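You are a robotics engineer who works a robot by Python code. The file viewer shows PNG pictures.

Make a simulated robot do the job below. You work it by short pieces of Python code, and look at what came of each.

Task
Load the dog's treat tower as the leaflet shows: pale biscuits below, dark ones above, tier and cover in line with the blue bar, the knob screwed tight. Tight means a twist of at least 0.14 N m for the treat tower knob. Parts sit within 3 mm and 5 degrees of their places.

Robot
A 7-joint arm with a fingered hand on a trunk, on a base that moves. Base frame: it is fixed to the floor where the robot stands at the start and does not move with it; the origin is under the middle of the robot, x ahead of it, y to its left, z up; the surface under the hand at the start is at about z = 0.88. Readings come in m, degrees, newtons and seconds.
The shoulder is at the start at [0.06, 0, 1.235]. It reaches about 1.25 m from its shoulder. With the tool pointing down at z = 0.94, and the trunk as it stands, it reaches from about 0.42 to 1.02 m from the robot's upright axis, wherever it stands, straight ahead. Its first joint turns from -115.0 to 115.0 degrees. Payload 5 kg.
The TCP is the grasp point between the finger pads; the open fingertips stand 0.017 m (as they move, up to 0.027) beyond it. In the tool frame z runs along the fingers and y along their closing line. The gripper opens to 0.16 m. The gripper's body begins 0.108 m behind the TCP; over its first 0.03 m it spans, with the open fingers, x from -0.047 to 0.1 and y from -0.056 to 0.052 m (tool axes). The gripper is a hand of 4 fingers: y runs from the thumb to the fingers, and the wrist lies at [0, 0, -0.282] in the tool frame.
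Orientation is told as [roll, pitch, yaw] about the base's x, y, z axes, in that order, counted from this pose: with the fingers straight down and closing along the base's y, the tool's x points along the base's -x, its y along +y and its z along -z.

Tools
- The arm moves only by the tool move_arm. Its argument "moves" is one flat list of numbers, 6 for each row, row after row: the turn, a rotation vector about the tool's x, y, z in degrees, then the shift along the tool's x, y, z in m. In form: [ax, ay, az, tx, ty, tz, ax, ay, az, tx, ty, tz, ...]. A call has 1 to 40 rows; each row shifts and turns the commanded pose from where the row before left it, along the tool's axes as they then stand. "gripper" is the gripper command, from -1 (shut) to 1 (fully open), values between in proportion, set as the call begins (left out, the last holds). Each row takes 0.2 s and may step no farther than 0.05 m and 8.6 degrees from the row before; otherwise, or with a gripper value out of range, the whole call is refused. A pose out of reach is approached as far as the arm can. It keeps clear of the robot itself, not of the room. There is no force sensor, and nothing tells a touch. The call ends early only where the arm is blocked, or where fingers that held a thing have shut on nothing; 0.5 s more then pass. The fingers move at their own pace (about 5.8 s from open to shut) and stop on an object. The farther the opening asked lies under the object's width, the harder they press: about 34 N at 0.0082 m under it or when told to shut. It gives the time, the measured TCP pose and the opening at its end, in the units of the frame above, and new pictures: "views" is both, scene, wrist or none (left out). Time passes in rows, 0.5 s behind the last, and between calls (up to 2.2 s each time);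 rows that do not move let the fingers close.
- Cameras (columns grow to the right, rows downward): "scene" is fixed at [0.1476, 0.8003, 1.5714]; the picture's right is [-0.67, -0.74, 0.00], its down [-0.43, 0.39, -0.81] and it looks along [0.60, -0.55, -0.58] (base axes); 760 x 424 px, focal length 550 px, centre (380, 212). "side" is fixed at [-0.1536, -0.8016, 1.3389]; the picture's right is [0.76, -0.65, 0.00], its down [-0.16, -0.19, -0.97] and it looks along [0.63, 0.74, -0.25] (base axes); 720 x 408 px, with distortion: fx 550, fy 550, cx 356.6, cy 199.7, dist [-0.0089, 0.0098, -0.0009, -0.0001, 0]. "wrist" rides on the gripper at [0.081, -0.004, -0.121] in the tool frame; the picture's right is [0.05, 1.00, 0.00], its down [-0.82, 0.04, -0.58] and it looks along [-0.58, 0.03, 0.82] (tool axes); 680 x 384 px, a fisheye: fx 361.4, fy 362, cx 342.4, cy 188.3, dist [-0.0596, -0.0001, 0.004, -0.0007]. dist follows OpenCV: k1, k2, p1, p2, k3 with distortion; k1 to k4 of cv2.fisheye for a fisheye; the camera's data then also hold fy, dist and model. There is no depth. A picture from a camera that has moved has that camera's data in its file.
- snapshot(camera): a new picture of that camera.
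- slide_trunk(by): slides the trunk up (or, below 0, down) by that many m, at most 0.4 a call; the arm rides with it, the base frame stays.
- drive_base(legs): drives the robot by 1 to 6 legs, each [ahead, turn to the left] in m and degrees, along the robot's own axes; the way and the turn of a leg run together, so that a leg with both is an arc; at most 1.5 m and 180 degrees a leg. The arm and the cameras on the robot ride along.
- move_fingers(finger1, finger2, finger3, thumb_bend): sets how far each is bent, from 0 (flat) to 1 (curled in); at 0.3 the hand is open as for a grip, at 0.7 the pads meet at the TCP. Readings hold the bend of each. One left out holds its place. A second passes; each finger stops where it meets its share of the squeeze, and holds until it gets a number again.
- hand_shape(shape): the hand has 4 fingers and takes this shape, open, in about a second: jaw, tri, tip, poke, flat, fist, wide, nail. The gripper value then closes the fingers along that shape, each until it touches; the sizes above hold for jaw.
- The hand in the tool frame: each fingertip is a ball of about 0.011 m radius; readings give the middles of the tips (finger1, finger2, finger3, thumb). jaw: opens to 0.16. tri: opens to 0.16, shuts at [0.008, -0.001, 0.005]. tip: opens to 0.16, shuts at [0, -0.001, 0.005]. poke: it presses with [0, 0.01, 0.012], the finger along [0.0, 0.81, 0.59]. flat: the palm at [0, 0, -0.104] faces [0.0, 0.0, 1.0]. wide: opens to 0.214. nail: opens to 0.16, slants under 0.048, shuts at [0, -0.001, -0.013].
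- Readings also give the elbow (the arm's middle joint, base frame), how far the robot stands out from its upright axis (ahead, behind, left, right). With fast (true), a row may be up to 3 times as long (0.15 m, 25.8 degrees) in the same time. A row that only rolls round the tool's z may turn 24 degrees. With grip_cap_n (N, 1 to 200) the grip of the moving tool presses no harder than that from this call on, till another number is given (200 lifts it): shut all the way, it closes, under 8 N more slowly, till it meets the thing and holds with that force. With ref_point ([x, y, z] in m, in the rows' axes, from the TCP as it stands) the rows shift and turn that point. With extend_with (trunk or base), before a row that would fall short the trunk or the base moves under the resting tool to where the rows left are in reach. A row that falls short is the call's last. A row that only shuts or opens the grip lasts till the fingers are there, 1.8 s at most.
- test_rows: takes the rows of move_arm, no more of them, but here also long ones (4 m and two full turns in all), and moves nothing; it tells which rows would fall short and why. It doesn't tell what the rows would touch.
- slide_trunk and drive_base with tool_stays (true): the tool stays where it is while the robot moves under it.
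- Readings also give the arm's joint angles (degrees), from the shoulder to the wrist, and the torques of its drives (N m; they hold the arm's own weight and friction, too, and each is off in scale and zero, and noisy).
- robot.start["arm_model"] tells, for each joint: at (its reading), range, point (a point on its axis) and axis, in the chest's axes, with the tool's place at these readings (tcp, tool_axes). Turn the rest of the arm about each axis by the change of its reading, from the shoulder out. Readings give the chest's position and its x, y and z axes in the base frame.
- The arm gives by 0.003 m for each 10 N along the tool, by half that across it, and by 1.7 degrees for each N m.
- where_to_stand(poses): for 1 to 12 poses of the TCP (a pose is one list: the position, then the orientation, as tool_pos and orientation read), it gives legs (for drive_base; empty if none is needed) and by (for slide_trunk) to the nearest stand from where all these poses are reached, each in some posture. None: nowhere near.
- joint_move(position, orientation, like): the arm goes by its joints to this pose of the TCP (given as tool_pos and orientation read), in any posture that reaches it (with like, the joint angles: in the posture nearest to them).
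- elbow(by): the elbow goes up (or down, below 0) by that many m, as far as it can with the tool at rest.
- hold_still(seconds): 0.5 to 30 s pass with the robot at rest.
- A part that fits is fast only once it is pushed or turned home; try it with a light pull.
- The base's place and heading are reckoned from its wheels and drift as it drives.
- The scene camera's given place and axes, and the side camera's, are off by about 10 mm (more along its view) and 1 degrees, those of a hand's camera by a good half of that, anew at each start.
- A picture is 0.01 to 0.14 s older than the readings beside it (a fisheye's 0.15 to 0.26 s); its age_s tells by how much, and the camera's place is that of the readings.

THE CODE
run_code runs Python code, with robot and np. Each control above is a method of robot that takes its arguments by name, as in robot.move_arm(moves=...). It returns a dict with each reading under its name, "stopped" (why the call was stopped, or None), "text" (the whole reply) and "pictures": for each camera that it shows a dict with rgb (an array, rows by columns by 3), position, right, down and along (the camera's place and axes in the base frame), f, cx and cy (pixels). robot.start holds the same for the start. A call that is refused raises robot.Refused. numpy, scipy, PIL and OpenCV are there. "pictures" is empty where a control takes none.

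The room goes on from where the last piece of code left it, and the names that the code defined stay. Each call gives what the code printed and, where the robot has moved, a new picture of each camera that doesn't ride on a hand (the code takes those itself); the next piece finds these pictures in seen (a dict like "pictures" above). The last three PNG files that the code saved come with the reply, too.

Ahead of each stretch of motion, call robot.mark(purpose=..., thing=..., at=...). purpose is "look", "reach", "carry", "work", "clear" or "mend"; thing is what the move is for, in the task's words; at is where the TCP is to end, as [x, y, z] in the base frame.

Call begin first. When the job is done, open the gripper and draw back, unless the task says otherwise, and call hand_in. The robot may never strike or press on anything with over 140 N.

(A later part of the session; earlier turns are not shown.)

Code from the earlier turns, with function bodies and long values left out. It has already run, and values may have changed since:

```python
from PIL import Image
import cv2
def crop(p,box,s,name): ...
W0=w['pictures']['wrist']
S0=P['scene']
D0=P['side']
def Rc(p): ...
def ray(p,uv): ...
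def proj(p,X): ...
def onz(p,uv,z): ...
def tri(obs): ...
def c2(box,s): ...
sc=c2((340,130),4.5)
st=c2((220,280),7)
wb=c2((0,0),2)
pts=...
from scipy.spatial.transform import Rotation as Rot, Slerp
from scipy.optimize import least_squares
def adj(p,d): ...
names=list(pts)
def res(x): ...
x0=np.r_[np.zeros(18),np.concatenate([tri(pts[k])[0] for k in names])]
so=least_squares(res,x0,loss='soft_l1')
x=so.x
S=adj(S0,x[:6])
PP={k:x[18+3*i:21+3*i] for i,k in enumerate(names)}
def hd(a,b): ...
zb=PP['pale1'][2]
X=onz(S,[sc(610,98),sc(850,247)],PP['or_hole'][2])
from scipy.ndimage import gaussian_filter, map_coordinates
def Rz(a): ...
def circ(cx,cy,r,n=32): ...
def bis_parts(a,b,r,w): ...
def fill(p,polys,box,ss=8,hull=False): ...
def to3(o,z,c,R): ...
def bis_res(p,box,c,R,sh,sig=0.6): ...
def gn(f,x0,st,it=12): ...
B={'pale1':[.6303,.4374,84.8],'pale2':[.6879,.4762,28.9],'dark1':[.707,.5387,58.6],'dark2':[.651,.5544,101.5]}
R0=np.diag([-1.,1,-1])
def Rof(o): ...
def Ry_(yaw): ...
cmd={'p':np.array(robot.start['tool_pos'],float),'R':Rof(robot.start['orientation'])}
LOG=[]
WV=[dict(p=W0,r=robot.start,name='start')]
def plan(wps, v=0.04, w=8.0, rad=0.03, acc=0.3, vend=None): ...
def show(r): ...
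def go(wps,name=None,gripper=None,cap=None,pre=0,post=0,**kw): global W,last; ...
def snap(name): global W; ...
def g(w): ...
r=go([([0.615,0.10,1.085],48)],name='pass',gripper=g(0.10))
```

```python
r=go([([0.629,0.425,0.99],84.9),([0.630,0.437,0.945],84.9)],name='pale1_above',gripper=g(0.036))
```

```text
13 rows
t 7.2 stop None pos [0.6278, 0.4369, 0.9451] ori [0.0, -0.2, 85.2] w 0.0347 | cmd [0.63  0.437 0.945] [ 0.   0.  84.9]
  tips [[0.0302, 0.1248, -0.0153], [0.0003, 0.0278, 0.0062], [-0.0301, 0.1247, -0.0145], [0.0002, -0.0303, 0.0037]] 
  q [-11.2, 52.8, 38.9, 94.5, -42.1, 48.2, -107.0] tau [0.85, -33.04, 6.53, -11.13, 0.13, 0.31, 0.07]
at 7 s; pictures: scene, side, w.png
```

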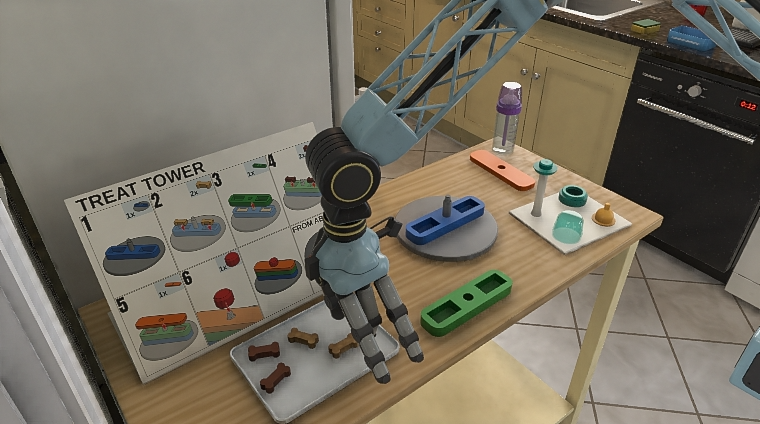

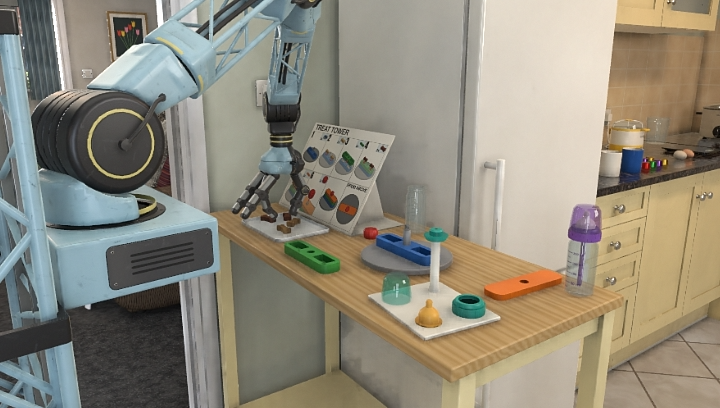

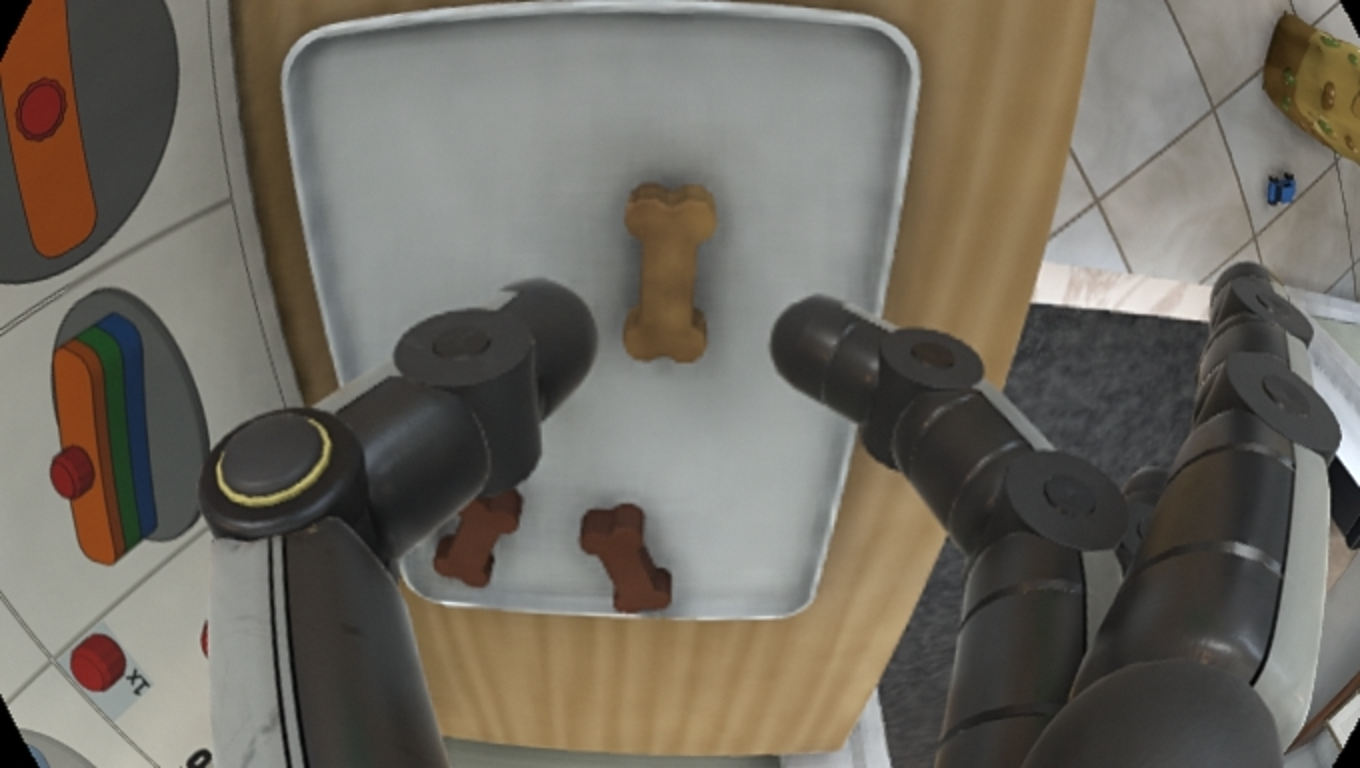

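```python
W1=WV[1]['p'];W2=WV[2]['p']
bl_s=[(317,435),(360,466),(451,421),(408,391),(504,346),(546,375),(629,334),(586,307)]
bl_w=[(536,413),(578,386),(507,306),(463,336),(381,248),(422,210),(349,125),(308,167)]
gr_s=[(389,828),(441,871),(549,805),(496,763),(604,699),(656,739),(753,680),(700,642)]
gr_w=[None,None,(968,286),(921,313),(867,219),(921,189),(868,89),(811,122)]
for i in range(8):
    pts['bl%d'%i]=[(S0,sc(*bl_s[i])),(W1,wb(*bl_w[i]))]
    if gr_w[i]: pts['gr%d'%i]=[(S0,sc(*gr_s[i])),(W1,wb(*gr_w[i]))]
pts['green_hole'].append((W1,wb(922,252)));pts['or_hole'].append((W1,wb(85,19)));pts['leaf_br'].append((W1,wb(720,505)))
def bis_fit(p,b,z,hw,sh=(.018,.005,.006,.007,.012),free=False):
    u=proj(p,[b[0],b[1],z-.006])[0].astype(int);box=np.array([u[0]-hw[0],u[1]-hw[1],u[0]+hw[0],u[1]+hw[1]])
    if free: return gn(lambda x:bis_res(p,box,np.r_[x[:2],z],Rz(x[2]),x[3:]),list(b)+list(sh),[.0003,.0003,.7,.0003,.0003,.0003,.0003,.0004],it=25)
    return gn(lambda x:bis_res(p,box,np.r_[x[:2],z],Rz(x[2]),sh),b,[.0004,.0004,1],it=25)
print(bis_fit(W2,B['pale1'],zb,(32,54),free=True))
for k in B: pts[k][0]=(S0,proj(S,np.r_[bis_fit(S,B[k],zb,(20,16))[0][:2],zb])[0])
for k,p,hw in[('pale1',W2,(32,54)),('dark2',W2,(30,28)),('pale1',W1,(17,19))]:
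    xx,e=bis_fit(p,B[k],zb,hw);print(k,xx,e);pts[k].append((p,proj(p,np.r_[xx[:2],zb])[0]))
for v in WV:
    r=v['r'];R=Rof(r['orientation']);print(R.T@(v['p']['position']-r['tool_pos']),(R.T@Rc(v['p'])).T.ravel())
def sph_out(p,c,r,n=48):
    d=c-p['position'];L=np.linalg.norm(d);d/=L;a=np.cross(p['down'],d);a/=np.linalg.norm(a);b=np.cross(d,a);t=np.arange(n)*2*np.pi/n
    return c-d*r*r/L+r*np.sqrt(1-r*r/L/L)*(np.outer(np.cos(t),a)+np.outer(np.sin(t),b))
def over(p,curves,box,s,name,dots=None,closed=True):
    im=np.array(Image.fromarray(p['rgb']).crop(tuple(box)).resize((int((box[2]-box[0])*s),int((box[3]-box[1])*s)),Image.BICUBIC))
    for X in curves:
        uv=(proj(p,X)-np.array(box[:2]))*s-.5;cv2.polylines(im,[np.round(uv*16).astype(np.int32)],closed,(255,255,0),1,cv2.LINE_AA,4)
    if dots is not None:
        for u in dots: cv2.circle(im,tuple(int(a) for a in np.round((u-np.array(box[:2]))*s-.5)),1,(255,0,255),-1)
    Image.fromarray(im).save(name)
def tipsw(r): return np.array(r['fingertips'])@Rof(r['orientation']).T+r['tool_pos']
T=tipsw(WV[2]['r'])
over(W2,[sph_out(W2,T[1],.011),sph_out(W2,T[3],.013)]+[to3(o,0,np.r_[B['pale1'][:2],zb],Rz(84.9)) for o in bis_parts(.018,.005,.006,.007)],(220,70,460,230),6,'a.png')
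```

```text
(array([ 0.6319,  0.441 , 85.2781,  0.0172,  0.003 ,  0.0086,  0.0096,
        0.052 ]), np.float64(14.529495945348586))
pale1 [ 0.6327  0.4457 85.6488] 15.247672930559066
dark2 [  0.6532   0.5649 104.253 ] 15.088428941545871
pale1 [ 0.6344  0.4477 85.8999] 12.509000225084351
[ 0.0804 -0.006  -0.1204] [ 0.0524  0.9986 -0.0014 -0.8164  0.0421 -0.5758 -0.575   0.0314  0.8175]
[ 0.0808 -0.0052 -0.1198] [ 0.0511  0.9986  0.0022 -0.8149  0.0429 -0.578  -0.5773  0.0277  0.816 ]
[ 0.0801 -0.0038 -0.1215] [ 0.0507  0.9988 -0.0003 -0.8163  0.0412 -0.5761 -0.5753  0.0295  0.8174]
at 7 s; pictures: a.png
```

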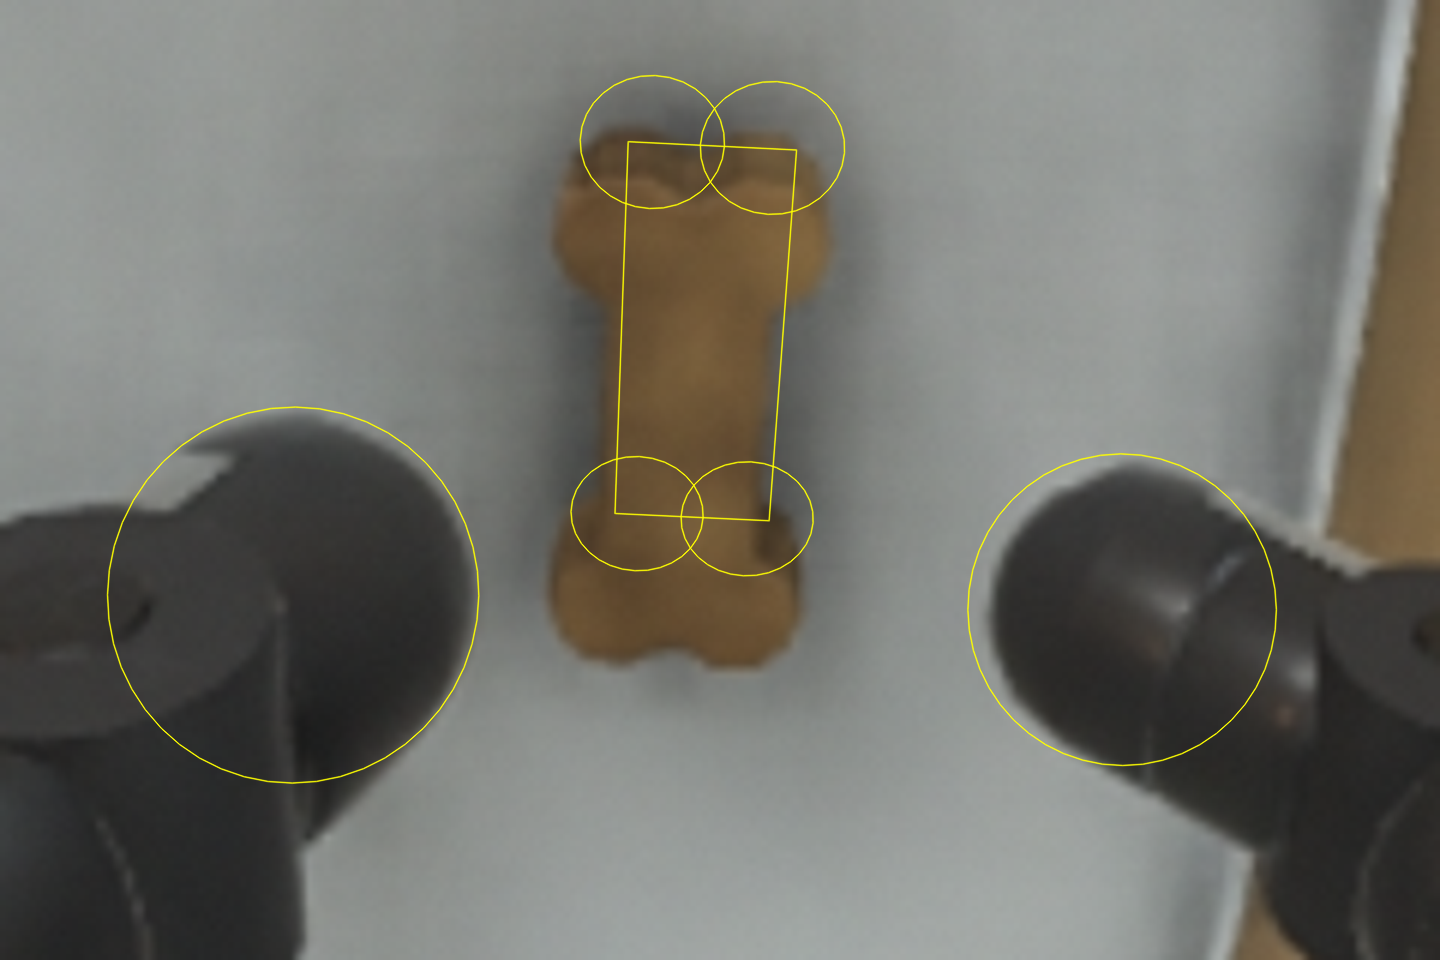

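```python
from scipy.ndimage import binary_dilation, binary_opening
MC=np.array([0.0808,-0.0042,-0.1208])
MR=Rot.from_matrix(np.mean([Rof(v['r']['orientation']).T@Rc(v['p']) for v in WV],0)).as_matrix()
def toolof(p):
    R=Rc(p)@MR.T;return p['position']-R@MC,R
for v in WV:
    t,R=toolof(v['p']);print(t,Rot.from_matrix(R@R0).as_euler('xyz',degrees=True),v['r']['tool_pos'])
def rrect(L,Wd,r,n=(22,4,5)):
    o=[];nn=[]
    for s in(1,-1):
        for x in np.linspace(-1,1,n[0]):o.append([s*x*(L-r),-s*Wd]);nn.append([0,-s])
        for t in np.linspace(-90,0,n[2]+2)[1:-1]:
            d=np.array([np.cos(np.radians(t)),np.sin(np.radians(t))]);o.append(s*(np.array([L-r,-Wd+r])+r*d));nn.append(s*d)
        for y in np.linspace(-1,1,n[1]):o.append([s*L,s*y*(Wd-r)]);nn.append([s,0])
        for t in np.linspace(0,90,n[2]+2)[1:-1]:
            d=np.array([np.cos(np.radians(t)),np.sin(np.radians(t))]);o.append(s*(np.array([L-r,Wd-r])+r*d));nn.append(s*d)
    return np.array(o),np.array(nn,float)
def rect(cx,L,Wd):
    o=[];nn=[]
    for s in(1,-1):
        for x in np.linspace(-.85,.85,10):o.append([cx+x*L,s*Wd]);nn.append([0,s])
        for y in np.linspace(-.75,.75,6):o.append([cx+s*L,y*Wd]);nn.append([s,0])
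    return np.array(o),np.array(nn,float)
def cir(r,n=32): return circ(0,0,r,n),circ(0,0,1,n)
def bone(a,b,r,w):
    o=[];nn=[]
    for sy in(1,-1):
        for x in np.linspace(-.009,.009,7):o.append([x,sy*w]);nn.append([0,sy])
        for sx in(1,-1):
            for t in np.radians(np.linspace(-20,125,10)):
                d=np.array([sx*np.cos(t),sy*np.sin(t)]);o.append([sx*a,sy*b]+r*d);nn.append(d)
    return np.array(o),np.array(nn,float)
def flat(on,c,R,z=0):
    o,n=on;return to3(o,z,c,R),np.c_[-n[:,1],n[:,0],0*n[:,0]]@R.T
def sil(on,c,R,h,p0):
    o,n=on;X,T=flat(on,c,R);N=np.c_[n,0*n[:,0]]@R.T
    f=((p0-X)*N).sum(1)>0
    return X,T,f,-h*R[:,2]
Q={'S':x[:6].copy(),'D':x[6:12].copy(),'M':np.zeros(6),'zt':np.array([.882]),
 'tower':np.array([.7385,.076,85.3]),'green':np.array([.5604,.215,85.3]),'orange':np.array([.805,-.205,170.]),'knob':np.array([.785,.256]),
 'bar':np.array([.096,.025,.016]),'pock':np.array([.0575,.0273,.0143]),'h':np.array([.012,.022,.022,.012]),'hole':np.array([.009,.009]),'disc':np.array([.11]),'kn':np.array([.018,.022]),
 'bone':np.array([.018,.005,.006,.007,.012]),'zb':np.array([.896]),'tipr':np.array([.0105,.0125])}
for k in B:Q[k]=np.array(B[k],float)
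PRI={'S':(0,[.007,.007,.012,.012,.012,.012]),'D':(0,[.007,.007,.012,.012,.012,.012]),'M':(0,[.004,.004,.006,.007,.007,.007])}
def cam(Q,v):
    if isinstance(v,tuple): return adj(WV[v[1]][v[0]],Q[v[0]])
    if v=='S':return adj(S0,Q['S'])
    if v=='D':return adj(D0,Q['D'])
    k='v%d'%v
    if k not in Q: Q[k]=np.zeros(6);PRI[k]=(0,[.0004]*3+[.001]*3)
    return adj(WV[v]['p'],Q['M']+Q[k])
def barfe(Q,c,R,h,p,pock=True,hole=None):
    out=[sil(rrect(*Q['bar']),c,R,h,p['position'])]
    if pock: out+=[flat(rect(s*Q['pock'][0],*Q['pock'][1:]),c,R) for s in(1,-1)]
    if hole: out.append(flat(cir(hole,16),c,R))
    return out
def feats(Q,o,v,p):
    zt=Q['zt'][0];h=Q['h'];I3=np.eye(3)
    if callable(o): return o(Q,v,p)
    if o=='blue':return barfe(Q,np.r_[Q['tower'][:2],zt+h[0]+h[1]],Rz(Q['tower'][2]),h[1],p)
    if o=='disc':return [sil(cir(Q['disc'][0],60),np.r_[Q['tower'][:2],zt+h[0]],I3,h[0],p['position'])]
    if o=='green':return barfe(Q,np.r_[Q[o][:2],zt+h[2]],Rz(Q[o][2]),h[2],p,hole=Q['hole'][0])
    if o=='orange':return barfe(Q,np.r_[Q[o][:2],zt+h[3]],Rz(Q[o][2]),h[3],p,False,Q['hole'][1])
    if o=='knob':return [sil(cir(Q['kn'][0],24),np.r_[Q[o],zt+Q['kn'][1]],I3,Q['kn'][1],p['position'])]
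    if o in B:return [sil(bone(*Q['bone'][:4]),np.r_[Q[o][:2],Q['zb']],Rz(Q[o][2]),Q['bone'][4],p['position'])]
    if o in('tipf','tipt'):
        i=v[1] if isinstance(v,tuple) else v
        t,R=toolof(WV[i]['p']);c=R@np.array(WV[i]['r']['fingertips'][1 if o=='tipf' else 3])+t
        X=sph_out(p,c,Q['tipr'][int(o=='tipt')],48);T=np.roll(X,-1,0)-np.roll(X,1,0);T/=np.linalg.norm(T,axis=1)[:,None]
        ii=np.arange(18,37) if o=='tipf' else np.arange(-13,4)
        return [(X[ii],T[ii])]
def cat(fe,F=None):
    Xs=[];Ts=[];Fs=[]
    for j,f in enumerate(fe):
        X=f[0];ff=None
        if len(f)==4: ff=f[2] if F is None else F[j];X=X+np.outer(ff,f[3])
        Xs.append(X);Ts.append(f[1]);Fs.append(ff)
    return np.concatenate(Xs),np.concatenate(Ts),Fs
_c={}
def prep(p,wrist):
    k=id(p['rgb'])
    if k not in _c:
        I=p['rgb'].astype(float);m=(I.max(2)<95)&(I.max(2)-I.min(2)<14)
        m=binary_dilation(binary_opening(m,iterations=5 if wrist else 2),iterations=4 if wrist else 2)
        _c[k]=(gaussian_filter(I,(.5,.5,0)),m,p['rgb'])
    return _c[k][:2]
def measure(Q,o,v,rng):
    p=cam(Q,v);I,m=prep(p,isinstance(v,int));X,T,F=cat(feats(Q,o,v,p))
    u=proj(p,X);t=proj(p,X+1e-4*T)-u;t/=np.linalg.norm(t,axis=1)[:,None];n=np.c_[t[:,1],-t[:,0]]
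    s=np.arange(-rng-.5,rng+.51,.25);pr=0
    for dt in(-.7,0,.7):
        U=u[:,None]+s[None,:,None]*n[:,None]+dt*t[:,None]-.5
        pr=pr+np.stack([map_coordinates(I[...,c],[U[...,1],U[...,0]],order=1,mode='nearest') for c in range(3)],-1)/3
    gq=np.linalg.norm(pr[:,4:]-pr[:,:-4],axis=2);s=s[2:-2]
    j=(gq*np.exp(-.5*(s/(1.2*rng))**2)).argmax(1);gm=gq[np.arange(len(j)),j]
    wq=np.clip(gq-.6*gm[:,None],0,None)*(np.abs(s[None]-s[j][:,None])<=1.5);d=(wq*s).sum(1)/(wq.sum(1)+1e-9)
    e=u+d[:,None]*n;H_,W_=m.shape
    ok=(gm>7)&(j>0)&(j<len(s)-1)&(e[:,0]>3)&(e[:,0]<W_-3)&(e[:,1]>3)&(e[:,1]<H_-3)
    ok&=o in('tipf','tipt') or ~m[np.clip(e[:,1].astype(int),0,H_-1),np.clip(e[:,0].astype(int),0,W_-1)]
    return dict(o=o,v=v,F=F,e=e,n=n,ok=ok)
def eres(Q,m,p):
    X=cat(feats(Q,m['o'],m['v'],p),m['F'])[0][m['ok']]
    return ((proj(p,X)-m['e'][m['ok']])*m['n'][m['ok']]).sum(1) if len(X) else np.zeros(0)
def solve(free,obs,pobs=(),rngs=(4,2.5,2),verbose=True):
    global MS
    for o,v in obs:cam(Q,v)
    for k,v,uv in pobs:cam(Q,v)
    sz=np.r_[0,np.cumsum([len(Q[k]) for k in free])]
    def un(x):
        q=dict(Q)
        for i,k in enumerate(free):q[k]=x[sz[i]:sz[i+1]]
        return q
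    for rng in rngs:
        MS=[measure(Q,o,v,rng) for o,v in obs];cache={}
        def f(x):
            q=un(x);cs={v:cam(q,v) for v in set([v for _,v in obs]+[v for _,v,_ in pobs])}
            r=[(q[k]-PRI[k][0])/np.array(PRI[k][1]) for k in free if k in PRI]
            e=[eres(q,m,cs[m['v']])/.6*(.3 if m['o'] in('tipf','tipt') else 1) for m in MS]
            if e: e=np.concatenate(e);r.append(.6*np.sign(e)*np.sqrt(np.log1p(e*e)))
            if pobs:
                e=np.concatenate([(proj(cs[v],q['p_'+k])[0]-uv)/.7 for k,v,uv in pobs]);r.append(e/(1+e*e/4)**.25)
            return np.concatenate(r)
        so=least_squares(f,np.concatenate([Q[k] for k in free]),x_scale='jac',max_nfev=8)
        Q.update(un(so.x))
    sd=np.sqrt(np.abs(np.diag(np.linalg.pinv(so.jac.T@so.jac,rcond=1e-15))))
    if verbose:
        for i,k in enumerate(free):
            if not k.startswith('p_'):print(k,Q[k],'+-',sd[sz[i]:sz[i+1]])
        print([(m['o'] if isinstance(m['o'],str) else 'f',m['v'],int(m['ok'].sum()),round(float(np.median(np.abs(eres(Q,m,cam(Q,m['v']))))),2)) for m in MS])
def viz(v,box,s,name,objs=None):
    p=cam(Q,v);os_=objs or [m['o'] for m in MS if m['v']==v]
    im=np.array(Image.fromarray(p['rgb']).crop(tuple(box)).resize((int((box[2]-box[0])*s),int((box[3]-box[1])*s)),Image.BICUBIC))
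    for o in os_:
        for u in proj(p,cat(feats(Q,o,v,p))[0]):cv2.circle(im,tuple(int(a) for a in np.round((u-np.array(box[:2]))*s-.5)),1,(255,255,0),-1)
    Image.fromarray(im).save(name)
vid={id(S0):'S',id(D0):'D',id(W0):0,id(W1):1,id(W2):2}
POBS=[(k,vid[id(p)],np.array(uv)) for k in pts for p,uv in pts[k]]
for k in pts:Q['p_'+k]=tri(pts[k])[0]
import time;t0=time.time()
solve(['S','D','M','v0','v1','v2','tipr']+['p_'+k for k in pts],[('tipf',2),('tipt',2),('tipf',1),('tipt',1)],POBS,rngs=(5,3))
for k in pts:print(k,Q['p_'+k])
print(time.time()-t0)
```

```text
[ 0.562  -0.3042  1.1535] [ 0.0864  0.0586 -0.0376] [0.5617, -0.3026, 1.154]
[0.6156 0.0986 1.0854] [-0.1116 -0.1004 48.0806] [0.6145, 0.0993, 1.0863]
[0.6274 0.4375 0.9457] [ 0.0253 -0.1583 85.1571] [0.6278, 0.4369, 0.9451]
S [-0.0024 -0.0037 -0.0139  0.0067 -0.0001  0.0054] +- [0.0045 0.0049 0.0042 0.0046 0.0042 0.004 ]
D [ 0.0045  0.0013 -0.0001  0.0037 -0.0068  0.0021] +- [0.0044 0.0051 0.0046 0.0038 0.0031 0.0046]
M [0.0002 0.0015 0.0012 0.0067 0.0017 0.0052] +- [0.0008 0.0007 0.0017 0.0035 0.0029 0.0025]
v0 [ 0.0001  0.0001  0.0001 -0.0004 -0.0001  0.0001] +- [0.0004 0.0004 0.0004 0.001  0.001  0.001 ]
v1 [ 0.0002 -0.0002 -0.0001  0.0006  0.0005  0.0001] +- [0.0003 0.0003 0.0004 0.0009 0.0009 0.001 ]
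v2 [-0.0003  0.     -0.     -0.0001 -0.0003 -0.    ] +- [0.0003 0.0003 0.0004 0.001  0.001  0.001 ]
tipr [0.0098 0.0123] +- [0.0006 0.0005]
[('tipf', 2, 19, 0.36), ('tipt', 2, 17, 0.14), ('tipf', 1, 19, 0.54), ('tipt', 1, 17, 0.27)]
post_top [0.7442 0.0782 0.9621]
post_base [0.7435 0.0781 0.9159]
green_hole [0.5636 0.2189 0.9007]
or_hole [ 0.8126 -0.2025  0.8893]
knob_top [0.7897 0.2602 0.9032]
mat1 [ 0.6886 -0.068   0.882 ]
mat2 [ 0.5251 -0.0328  0.8842]
mat3 [ 0.4839 -0.2257  0.8817]
mat4 [ 0.6473 -0.2627  0.883 ]
ring [ 0.6171 -0.2125  0.9084]
vent [ 0.6422 -0.1031  1.0156]
pale1 [0.6325 0.4462 0.8963]
pale2 [0.6907 0.4856 0.8961]
dark1 [0.7094 0.5491 0.8971]
dark2 [0.6532 0.5637 0.8966]
leaf_br [0.7516 0.3022 0.8835]
leaf_bl [0.7859 0.7174 0.8856]
leaf_tr [0.9006 0.2875 1.1429]
leaf_tl [0.9343 0.7041 1.1446]
clear_top [0.9189 0.2164 1.0098]
purple_top [ 0.874  -0.2896  1.0608]
bl0 [0.7653 0.1633 0.9169]
bl1 [0.7366 0.1651 0.9165]
bl2 [0.7315 0.1105 0.916 ]
gr2 [0.5526 0.2501 0.9008]
bl3 [0.7612 0.1074 0.9156]
gr3 [0.5811 0.248  0.901 ]
bl4 [0.7564 0.0473 0.9158]
gr4 [0.5769 0.1877 0.8998]
bl5 [0.7274 0.0492 0.914 ]
gr5 [0.5472 0.1905 0.9   ]
bl6 [ 0.7223 -0.0045  0.9152]
gr6 [0.5416 0.1353 0.901 ]
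bl7 [ 0.7527 -0.0073  0.9158]
gr7 [0.5712 0.1329 0.901 ]
5.270517826080322
at 7 s; pictures: none, as the robot has not moved
```

```python
Q['tower'][:2]=Q['p_post_base'][:2];Q['green'][:2]=Q['p_green_hole'][:2];Q['orange'][:2]=Q['p_or_hole'][:2];Q['knob'][:2]=Q['p_knob_top'][:2]
for k in B:Q[k][:2]=Q['p_'+k][:2]
Q['zt'][0]=.880;PRI['zt']=(.88,[.004]);PRI['h']=(np.array([.012,.022,.022,.012]),[.003]*4)
OBS=[('tipf',2),('tipt',2),('tipf',1),('tipt',1)]+[(o,v) for o in('blue','disc','green','knob') for v in('S','D',1)]+[('orange',v) for v in('S','D',0,1)]+[('green',0)]+[(k,v) for k in B for v in('S',1)]+[('pale1',2),('dark2',2),('dark1',2)]
keep=['mat1','mat2','mat3','mat4','ring','vent','leaf_br','leaf_bl','leaf_tr','leaf_tl','post_top']
POBS=[a for a in POBS if a[0] in keep]
FREE=['S','D','M','v0','v1','v2','tipr','zt','tower','green','orange','knob','bar','pock','h','hole','disc','kn','bone','zb']+list(B)+['p_'+k for k in keep]
t0=time.time();solve(FREE,OBS,POBS,rngs=(4,3,2));print(time.time()-t0)
viz(1,(120,0,540,340),3.3,'a.png');viz('S',(230,140,550,410),4.4,'b.png');viz(2,(200,70,460,320),4.5,'c.png')
```

```text
S [ 0.0008 -0.0112 -0.0168 -0.0004 -0.004   0.0015] +- [0.0023 0.0026 0.0022 0.0021 0.0023 0.0019]
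D [ 0.011  -0.0017 -0.0002  0.0021 -0.0111  0.0087] +- [0.0037 0.0032 0.0028 0.0023 0.0028 0.0018]
M [-0.0002  0.0013  0.0015  0.0056  0.0038  0.0047] +- [0.0007 0.0006 0.0015 0.0018 0.0014 0.0015]
v0 [-0.0001  0.0002  0.0001 -0.0005 -0.0009  0.0004] +- [0.0004 0.0004 0.0004 0.0009 0.0009 0.0009]
v1 [ 0.0004 -0.0002  0.0002  0.001   0.0016 -0.0003] +- [0.0003 0.0003 0.0003 0.0008 0.0008 0.0009]
v2 [-0.0003 -0.     -0.0003 -0.0003 -0.0006 -0.0001] +- [0.0003 0.0003 0.0004 0.001  0.001  0.001 ]
tipr [0.0098 0.0124] +- [0.0006 0.0005]
zt [0.8801] +- [0.0017]
tower [ 0.7439  0.0798 85.1488] +- [0.001  0.0007 0.1536]
green [ 0.5633  0.2192 85.4887] +- [0.0006 0.0007 0.1455]
orange [  0.8147  -0.2011 170.9011] +- [0.0015 0.0008 0.2724]
knob [0.7893 0.262 ] +- [0.0011 0.001 ]
bar [0.0975 0.0267 0.0186] +- [0.0003 0.0001 0.0007]
pock [0.0579 0.0277 0.0148] +- [0.0002 0.0002 0.0001]
h [0.013  0.0223 0.0216 0.0077] +- [0.0006 0.0004 0.0004 0.0007]
hole [0.0092 0.0093] +- [0.0002 0.0003]
disc [0.1082] +- [0.0004]
kn [0.0176 0.0217] +- [0.0005 0.001 ]
bone [0.0183 0.0053 0.0062 0.0072 0.0119] +- [0.0002 0.0002 0.0002 0.0001 0.0004]
zb [0.8971] +- [0.0017]
pale1 [ 0.632   0.447  84.9324] +- [0.0006 0.0009 0.3913]
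pale2 [ 0.6898  0.4864 28.4203] +- [0.0008 0.0012 1.0338]
dark1 [ 0.7088  0.5497 60.4703] +- [0.0008 0.0013 0.6433]
dark2 [  0.6528   0.5645 102.4231] +- [0.0007 0.0013 0.5568]
[('tipf', 2, 19, 0.25), ('tipt', 2, 17, 0.43), ('tipf', 1, 19, 0.97), ('tipt', 1, 17, 0.47), ('blue', 'S', 105, 0.13), ('blue', 'D', 119, 0.16), ('blue', 1, 106, 0.12), ('disc', 'S', 53, 0.27), ('disc', 'D', 49, 0.53), ('disc', 1, 49, 0.9), ('green', 'S', 152, 0.09), ('green', 'D', 146, 0.17), ('green', 1, 108, 0.14), ('knob', 'S', 24, 0.22), ('knob', 'D', 24, 0.32), ('knob', 1, 24, 0.24), ('orange', 'S', 72, 0.2), ('orange', 'D', 70, 0.24), ('orange', 0, 88, 0.33), ('orange', 1, 48, 0.23), ('green', 0, 117, 0.12), ('pale1', 'S', 54, 0.1), ('pale1', 1, 49, 0.19), ('pale2', 'S', 54, 0.09), ('pale2', 1, 54, 0.18), ('dark1', 'S', 54, 0.16), ('dark1', 1, 54, 0.2), ('dark2', 'S', 54, 0.12), ('dark2', 1, 53, 0.29), ('pale1', 2, 54, 0.19), ('dark2', 2, 53, 0.18), ('dark1', 2, 30, 0.15)]
30.711280584335327
at 7 s; pictures: a.png, b.png, c.png
```

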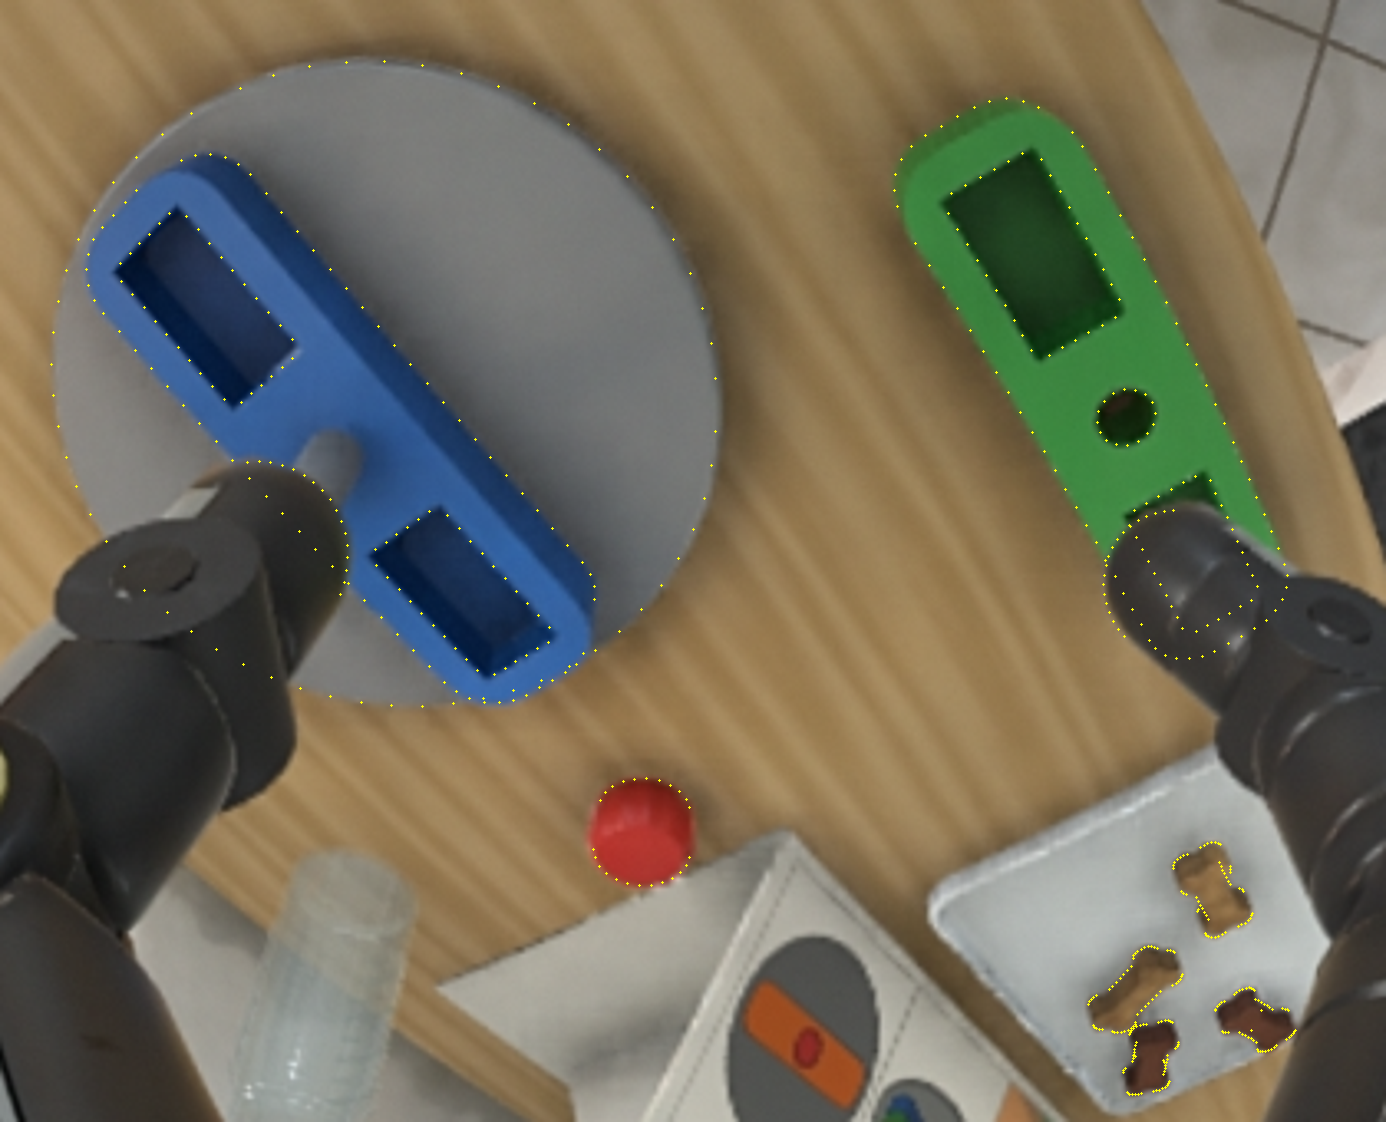

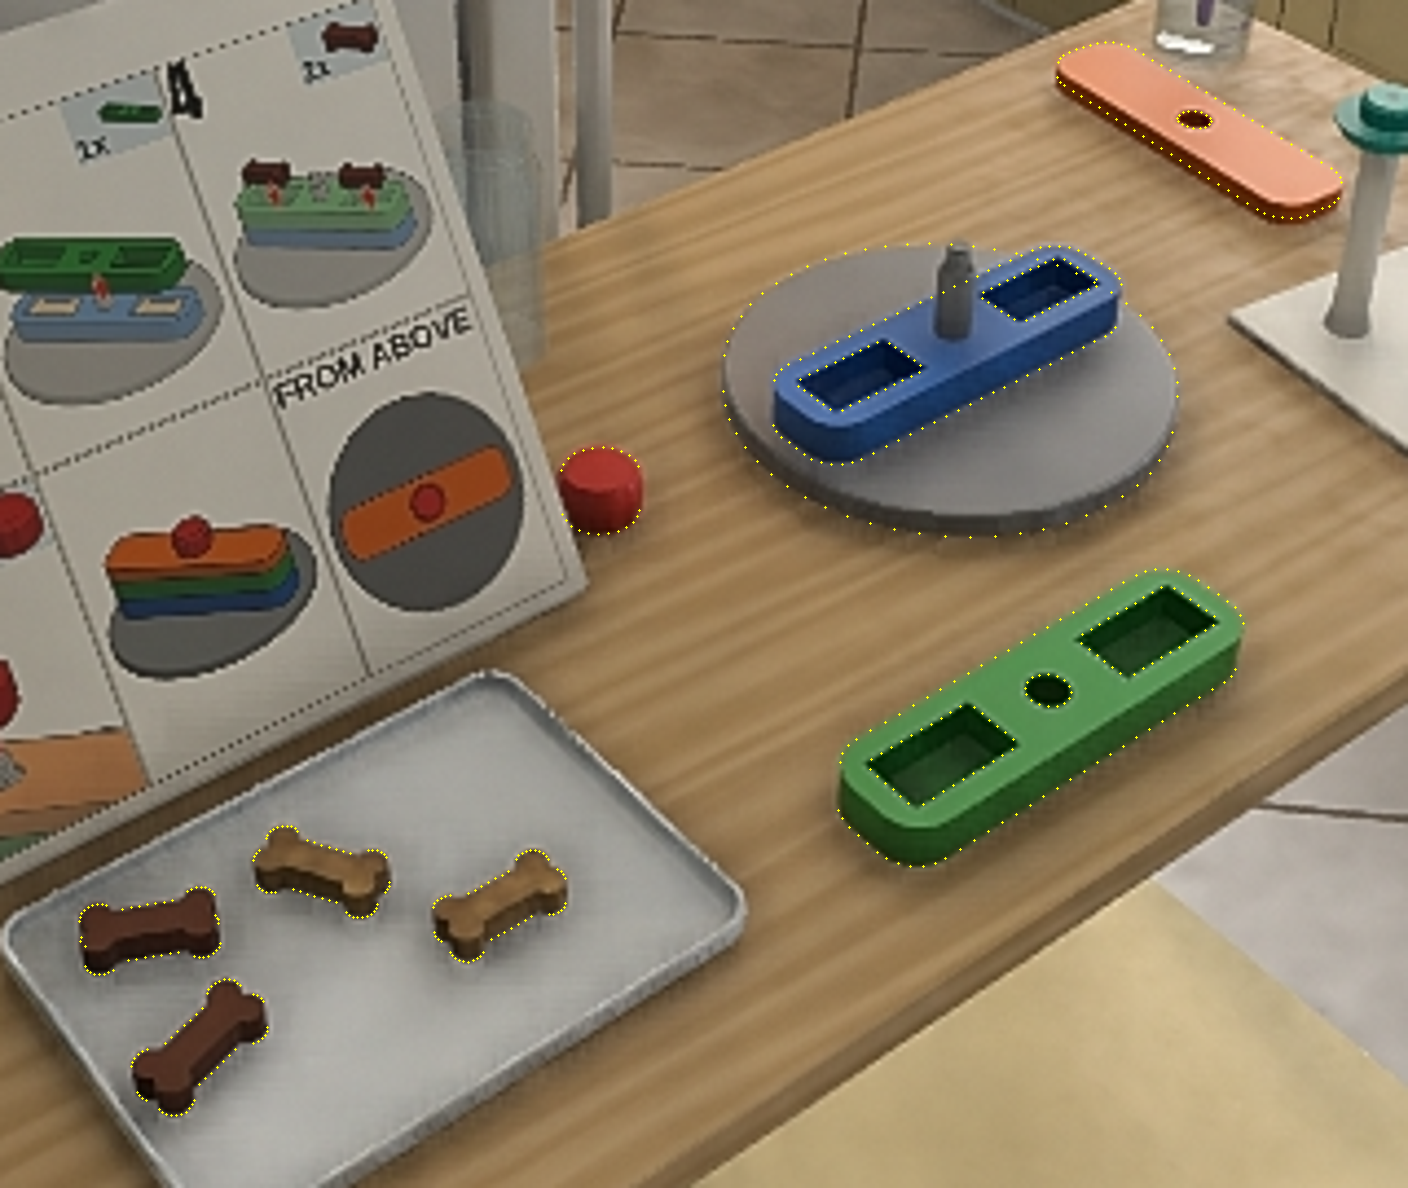

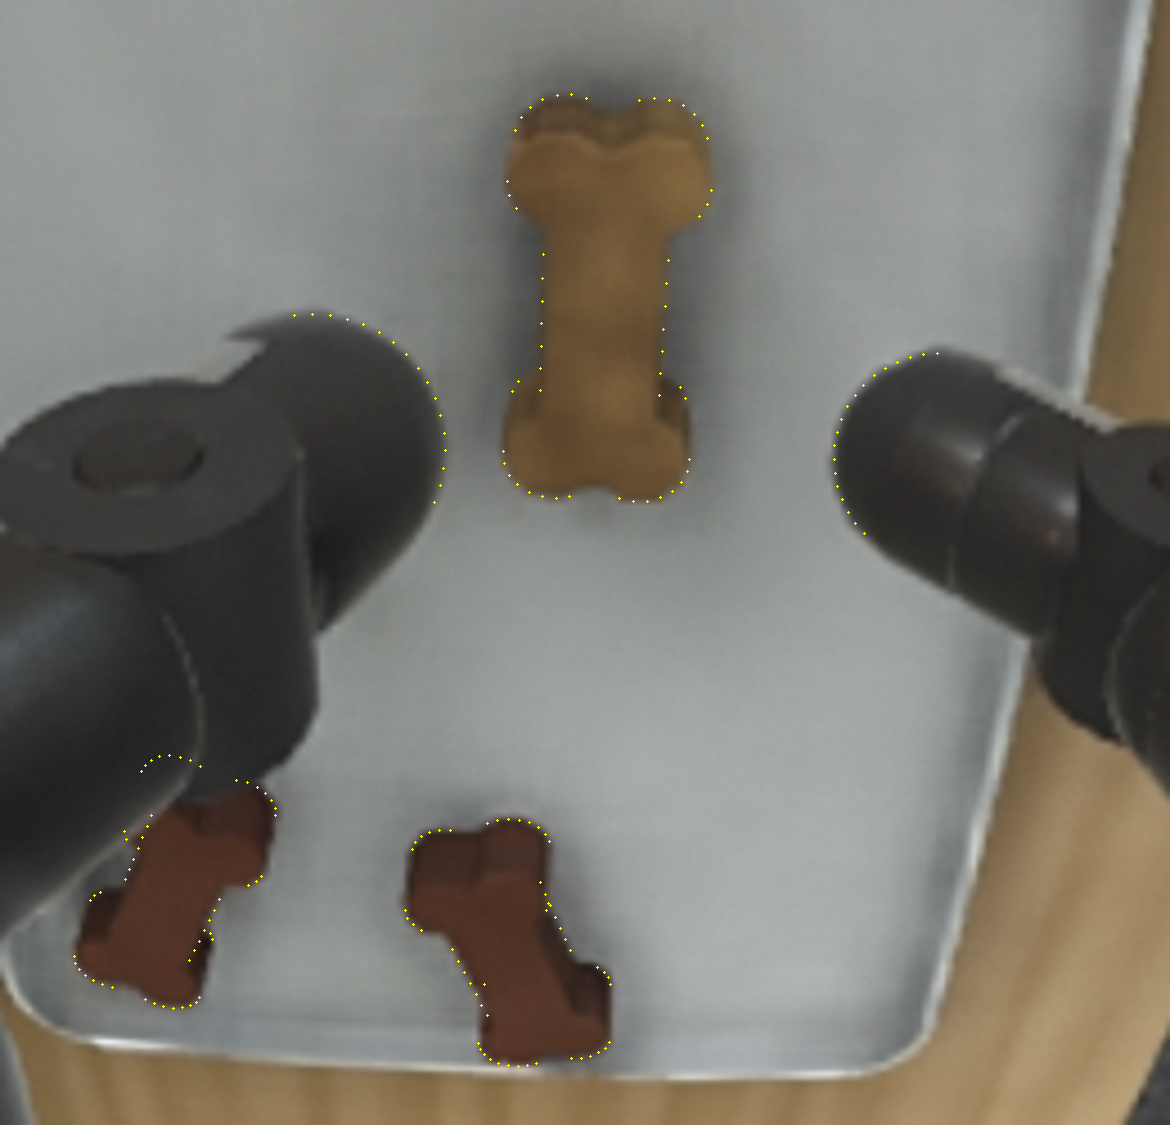

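```python
OBS=[a for a in OBS if a[0]!='disc'];FREE.remove('disc');Q['h'][3]=.011;Q['zt']-=.001
solve(FREE,OBS,POBS,rngs=(2.5,2,2))
cmd['p']=np.array([0.6280,0.4368,0.9454]);cmd['R']=Ry_(85.05)
b=Q['pale1']
robot.mark(purpose='reach',thing='first pale biscuit',at=[b[0],b[1],0.902])
r=go([([b[0],b[1],0.918],b[2]),([b[0],b[1],0.9025],b[2])],name='pale1_down',v=0.02)
```

```text
S [-0.0004 -0.0067 -0.0202  0.0062 -0.0005  0.0035] +- [0.0023 0.0025 0.0023 0.002  0.0023 0.002 ]
D [ 0.0045  0.0005  0.004   0.0052 -0.0079 -0.0026] +- [0.0038 0.0031 0.0028 0.0022 0.0028 0.0015]
M [ 0.0024  0.0008 -0.0023  0.0036 -0.0011  0.0025] +- [0.0008 0.0006 0.0017 0.0018 0.0015 0.0016]
v0 [ 0.0001  0.0003  0.0001 -0.0013 -0.     -0.0005] +- [0.0004 0.0004 0.0004 0.0009 0.0009 0.0009]
v1 [ 0.0004 -0.0004 -0.0002  0.0014  0.0006  0.0004] +- [0.0003 0.0003 0.0004 0.0008 0.0008 0.0009]
v2 [-0.0005  0.0001  0.0001 -0.     -0.0006  0.0001] +- [0.0003 0.0003 0.0004 0.001  0.001  0.001 ]
tipr [0.0083 0.0132] +- [0.0007 0.0006]
zt [0.8819] +- [0.002]
tower [ 0.7414  0.078  85.1129] +- [0.0013 0.0008 0.1571]
green [ 0.5614  0.218  85.4125] +- [0.0008 0.0007 0.1481]
orange [  0.8096  -0.2015 171.2274] +- [0.0017 0.0008 0.2427]
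knob [0.788  0.2604] +- [0.0014 0.0011]
bar [0.0975 0.0268 0.019 ] +- [0.0004 0.0001 0.0007]
pock [0.0578 0.0277 0.0148] +- [0.0002 0.0002 0.0001]
h [0.0158 0.0219 0.0219 0.0132] +- [0.0006 0.0005 0.0004 0.0004]
hole [0.0092 0.0093] +- [0.0002 0.0003]
kn [0.0169 0.0239] +- [0.0005 0.001 ]
bone [0.0184 0.0053 0.0062 0.0072 0.012 ] +- [0.0002 0.0002 0.0002 0.0001 0.0004]
zb [0.8993] +- [0.0019]
pale1 [ 0.6307  0.4455 84.8734] +- [0.0008 0.0011 0.3928]
pale2 [ 0.6887  0.4853 28.2595] +- [0.001  0.0014 1.0285]
dark1 [ 0.708   0.5488 60.3307] +- [0.001  0.0016 0.6377]
dark2 [  0.6517   0.5636 102.441 ] +- [0.0008 0.0015 0.5576]
[('tipf', 2, 17, 0.63), ('tipt', 2, 17, 0.36), ('tipf', 1, 9, 1.77), ('tipt', 1, 17, 0.19), ('blue', 'S', 104, 0.07), ('blue', 'D', 114, 0.09), ('blue', 1, 105, 0.1), ('green', 'S', 152, 0.08), ('green', 'D', 148, 0.1), ('green', 1, 108, 0.13), ('knob', 'S', 24, 0.12), ('knob', 'D', 24, 0.08), ('knob', 1, 24, 0.21), ('orange', 'S', 88, 0.07), ('orange', 'D', 86, 0.15), ('orange', 0, 83, 0.21), ('orange', 1, 52, 0.22), ('green', 0, 117, 0.1), ('pale1', 'S', 54, 0.09), ('pale1', 1, 49, 0.14), ('pale2', 'S', 54, 0.08), ('pale2', 1, 54, 0.16), ('dark1', 'S', 54, 0.12), ('dark1', 1, 54, 0.19), ('dark2', 'S', 54, 0.16), ('dark2', 1, 53, 0.21), ('pale1', 2, 54, 0.2), ('dark2', 2, 53, 0.19), ('dark1', 2, 30, 0.13)]
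6 rows
t 8.7 stop None pos [0.6315, 0.4444, 0.9029] ori [0.0, -0.1, 85.1] w 0.0347 | cmd [0.6307 0.4455 0.9025] [ 0.    0.   84.87]
  tips [[0.0302, 0.1248, -0.0153], [0.0003, 0.0278, 0.0062], [-0.0301, 0.1247, -0.0145], [0.0002, -0.0303, 0.0037]] 
  q [-13.1, 56.4, 36.8, 92.8, -43.8, 46.0, -105.9] tau [0.39, -33.92, 6.44, -10.23, 0.09, 0.29, 0.14]
at 9 s; pictures: scene, side, w.png
```

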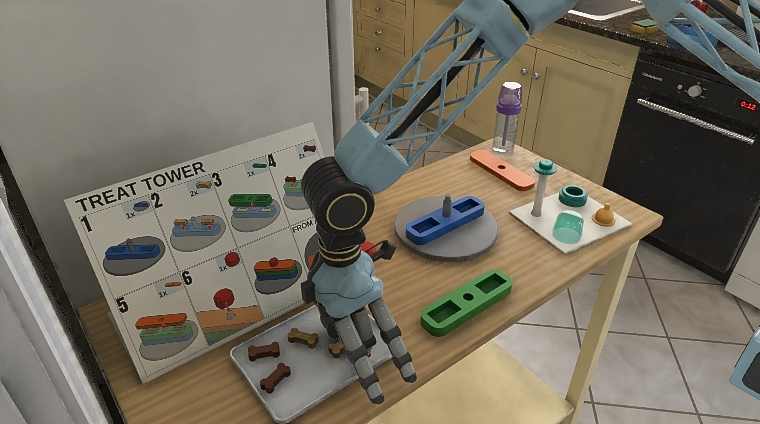

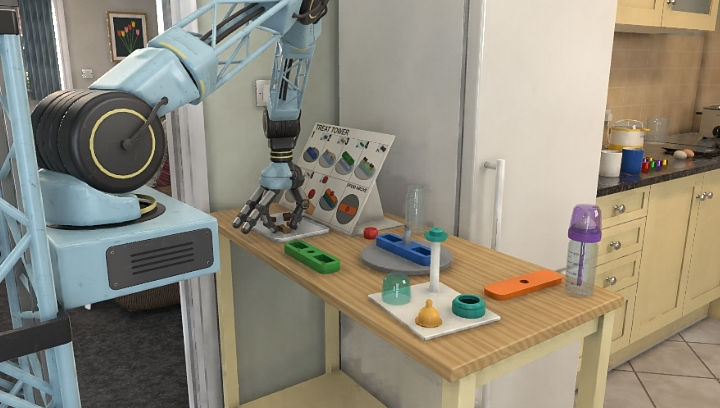

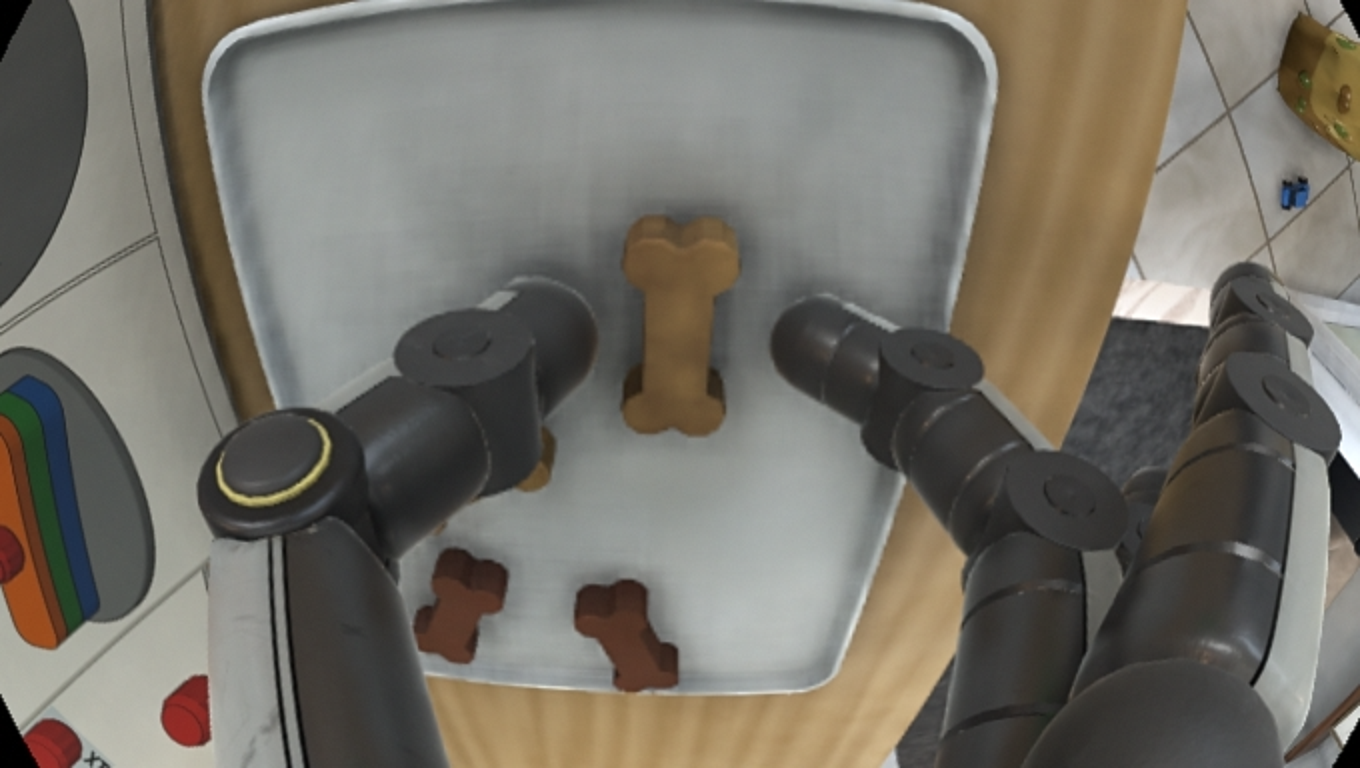

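```python
PRI['tipr']=(np.array([.0107,.0127]),[.0003,.0003]);Q['tipr']=np.array([.0107,.0127])
Q['tipo']=np.zeros(6);PRI['tipo']=(0,[.0005,.0012,.0008]*2)
_feats=feats
def feats(Q,o,v,p):
    if o in('tipf','tipt'):
        i=v[1] if isinstance(v,tuple) else v;j=int(o=='tipt')
        t,R=toolof(adj(WV[i]['p'],Q.get('v%d'%i,np.zeros(6))));c=R@(np.array(WV[i]['r']['fingertips'][3 if j else 1])+Q['tipo'][3*j:3*j+3])+t
        X=sph_out(p,c,Q['tipr'][j],48);T=np.roll(X,-1,0)-np.roll(X,1,0);T/=np.linalg.norm(T,axis=1)[:,None]
        ii=np.arange(-13,4) if j else np.arange(18,37)
        return [(X[ii],T[ii])]
    return _feats(Q,o,v,p)
print(toolof(W)[0])
OBS+=[('pale1',3),('dark1',3),('dark2',3)];cam(Q,3);FREE+=['v3','tipo']
solve(FREE,OBS,POBS,rngs=(5,3,2))
viz(3,(200,70,460,350),4,'c.png')
```

```text
[0.6314 0.4451 0.9035]
S [-0.0014 -0.0054 -0.0199  0.006  -0.0002  0.003 ] +- [0.0024 0.0027 0.0022 0.002  0.0024 0.0021]
D [ 0.005   0.0017  0.0031  0.0046 -0.0077 -0.0024] +- [0.0038 0.0031 0.0028 0.0022 0.003  0.0015]
M [ 0.0016  0.0002 -0.0006  0.0038 -0.0011  0.0026] +- [0.0009 0.0007 0.0017 0.0017 0.0015 0.0018]
v0 [ 0.0001  0.0003  0.0001 -0.0014 -0.0001 -0.0005] +- [0.0004 0.0004 0.0004 0.0009 0.0009 0.0009]
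v1 [ 0.0004 -0.0005 -0.0003  0.0017  0.0007  0.0004] +- [0.0003 0.0003 0.0003 0.0008 0.0008 0.0009]
v2 [-0.0005 -0.0001  0.0002  0.0004 -0.0005 -0.0002] +- [0.0003 0.0003 0.0003 0.0009 0.0009 0.0009]
tipr [0.0107 0.0128] +- [0.0003 0.0003]
zt [0.8796] +- [0.0019]
tower [ 0.7424  0.0778 85.1227] +- [0.0012 0.0011 0.1693]
green [ 0.562   0.218  85.4175] +- [0.0008 0.0009 0.1593]
orange [  0.8106  -0.2022 171.2184] +- [0.0016 0.0012 0.2483]
knob [0.789  0.2605] +- [0.0014 0.0013]
bar [0.0977 0.0268 0.019 ] +- [0.0003 0.0001 0.0007]
pock [0.0579 0.0278 0.0148] +- [0.0002 0.0002 0.0001]
h [0.0158 0.0219 0.022  0.0131] +- [0.0006 0.0005 0.0004 0.0004]
hole [0.0092 0.0093] +- [0.0002 0.0003]
kn [0.017  0.0237] +- [0.0005 0.001 ]
bone [0.0184 0.0053 0.0062 0.0071 0.0122] +- [0.0002 0.0002 0.0002 0.0001 0.0003]
zb [0.8969] +- [0.0019]
pale1 [ 0.6315  0.4459 84.9635] +- [0.001  0.0012 0.3135]
pale2 [ 0.6895  0.4857 28.2976] +- [0.0012 0.0014 1.0308]
dark1 [ 0.7088  0.5493 60.185 ] +- [0.0013 0.0015 0.4409]
dark2 [  0.6524   0.5641 102.505 ] +- [0.0012 0.0015 0.4238]
v3 [ 0.0002  0.0002 -0.0002 -0.0004 -0.0001  0.0004] +- [0.0003 0.0003 0.0003 0.0009 0.0009 0.0009]
tipo [ 0.      0.0009 -0.0001  0.0003  0.0002  0.0001] +- [0.0005 0.001  0.0007 0.0005 0.001  0.0007]
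[('tipf', 2, 6, 0.86), ('tipt', 2, 17, 1.32), ('tipf', 1, 9, 1.3), ('tipt', 1, 17, 0.91), ('blue', 'S', 104, 0.07), ('blue', 'D', 115, 0.08), ('blue', 1, 105, 0.11), ('green', 'S', 152, 0.07), ('green', 'D', 146, 0.1), ('green', 1, 108, 0.13), ('knob', 'S', 24, 0.14), ('knob', 'D', 24, 0.1), ('knob', 1, 24, 0.22), ('orange', 'S', 88, 0.07), ('orange', 'D', 86, 0.15), ('orange', 0, 83, 0.21), ('orange', 1, 50, 0.2), ('green', 0, 117, 0.1), ('pale1', 'S', 54, 0.08), ('pale1', 1, 48, 0.18), ('pale2', 'S', 54, 0.08), ('pale2', 1, 54, 0.15), ('dark1', 'S', 54, 0.14), ('dark1', 1, 53, 0.22), ('dark2', 'S', 54, 0.16), ('dark2', 1, 53, 0.24), ('pale1', 2, 54, 0.24), ('dark2', 2, 53, 0.13), ('dark1', 2, 31, 0.12), ('pale1', 3, 40, 0.23), ('dark1', 3, 44, 0.15), ('dark2', 3, 52, 0.18)]
at 9 s; pictures: c.png
```

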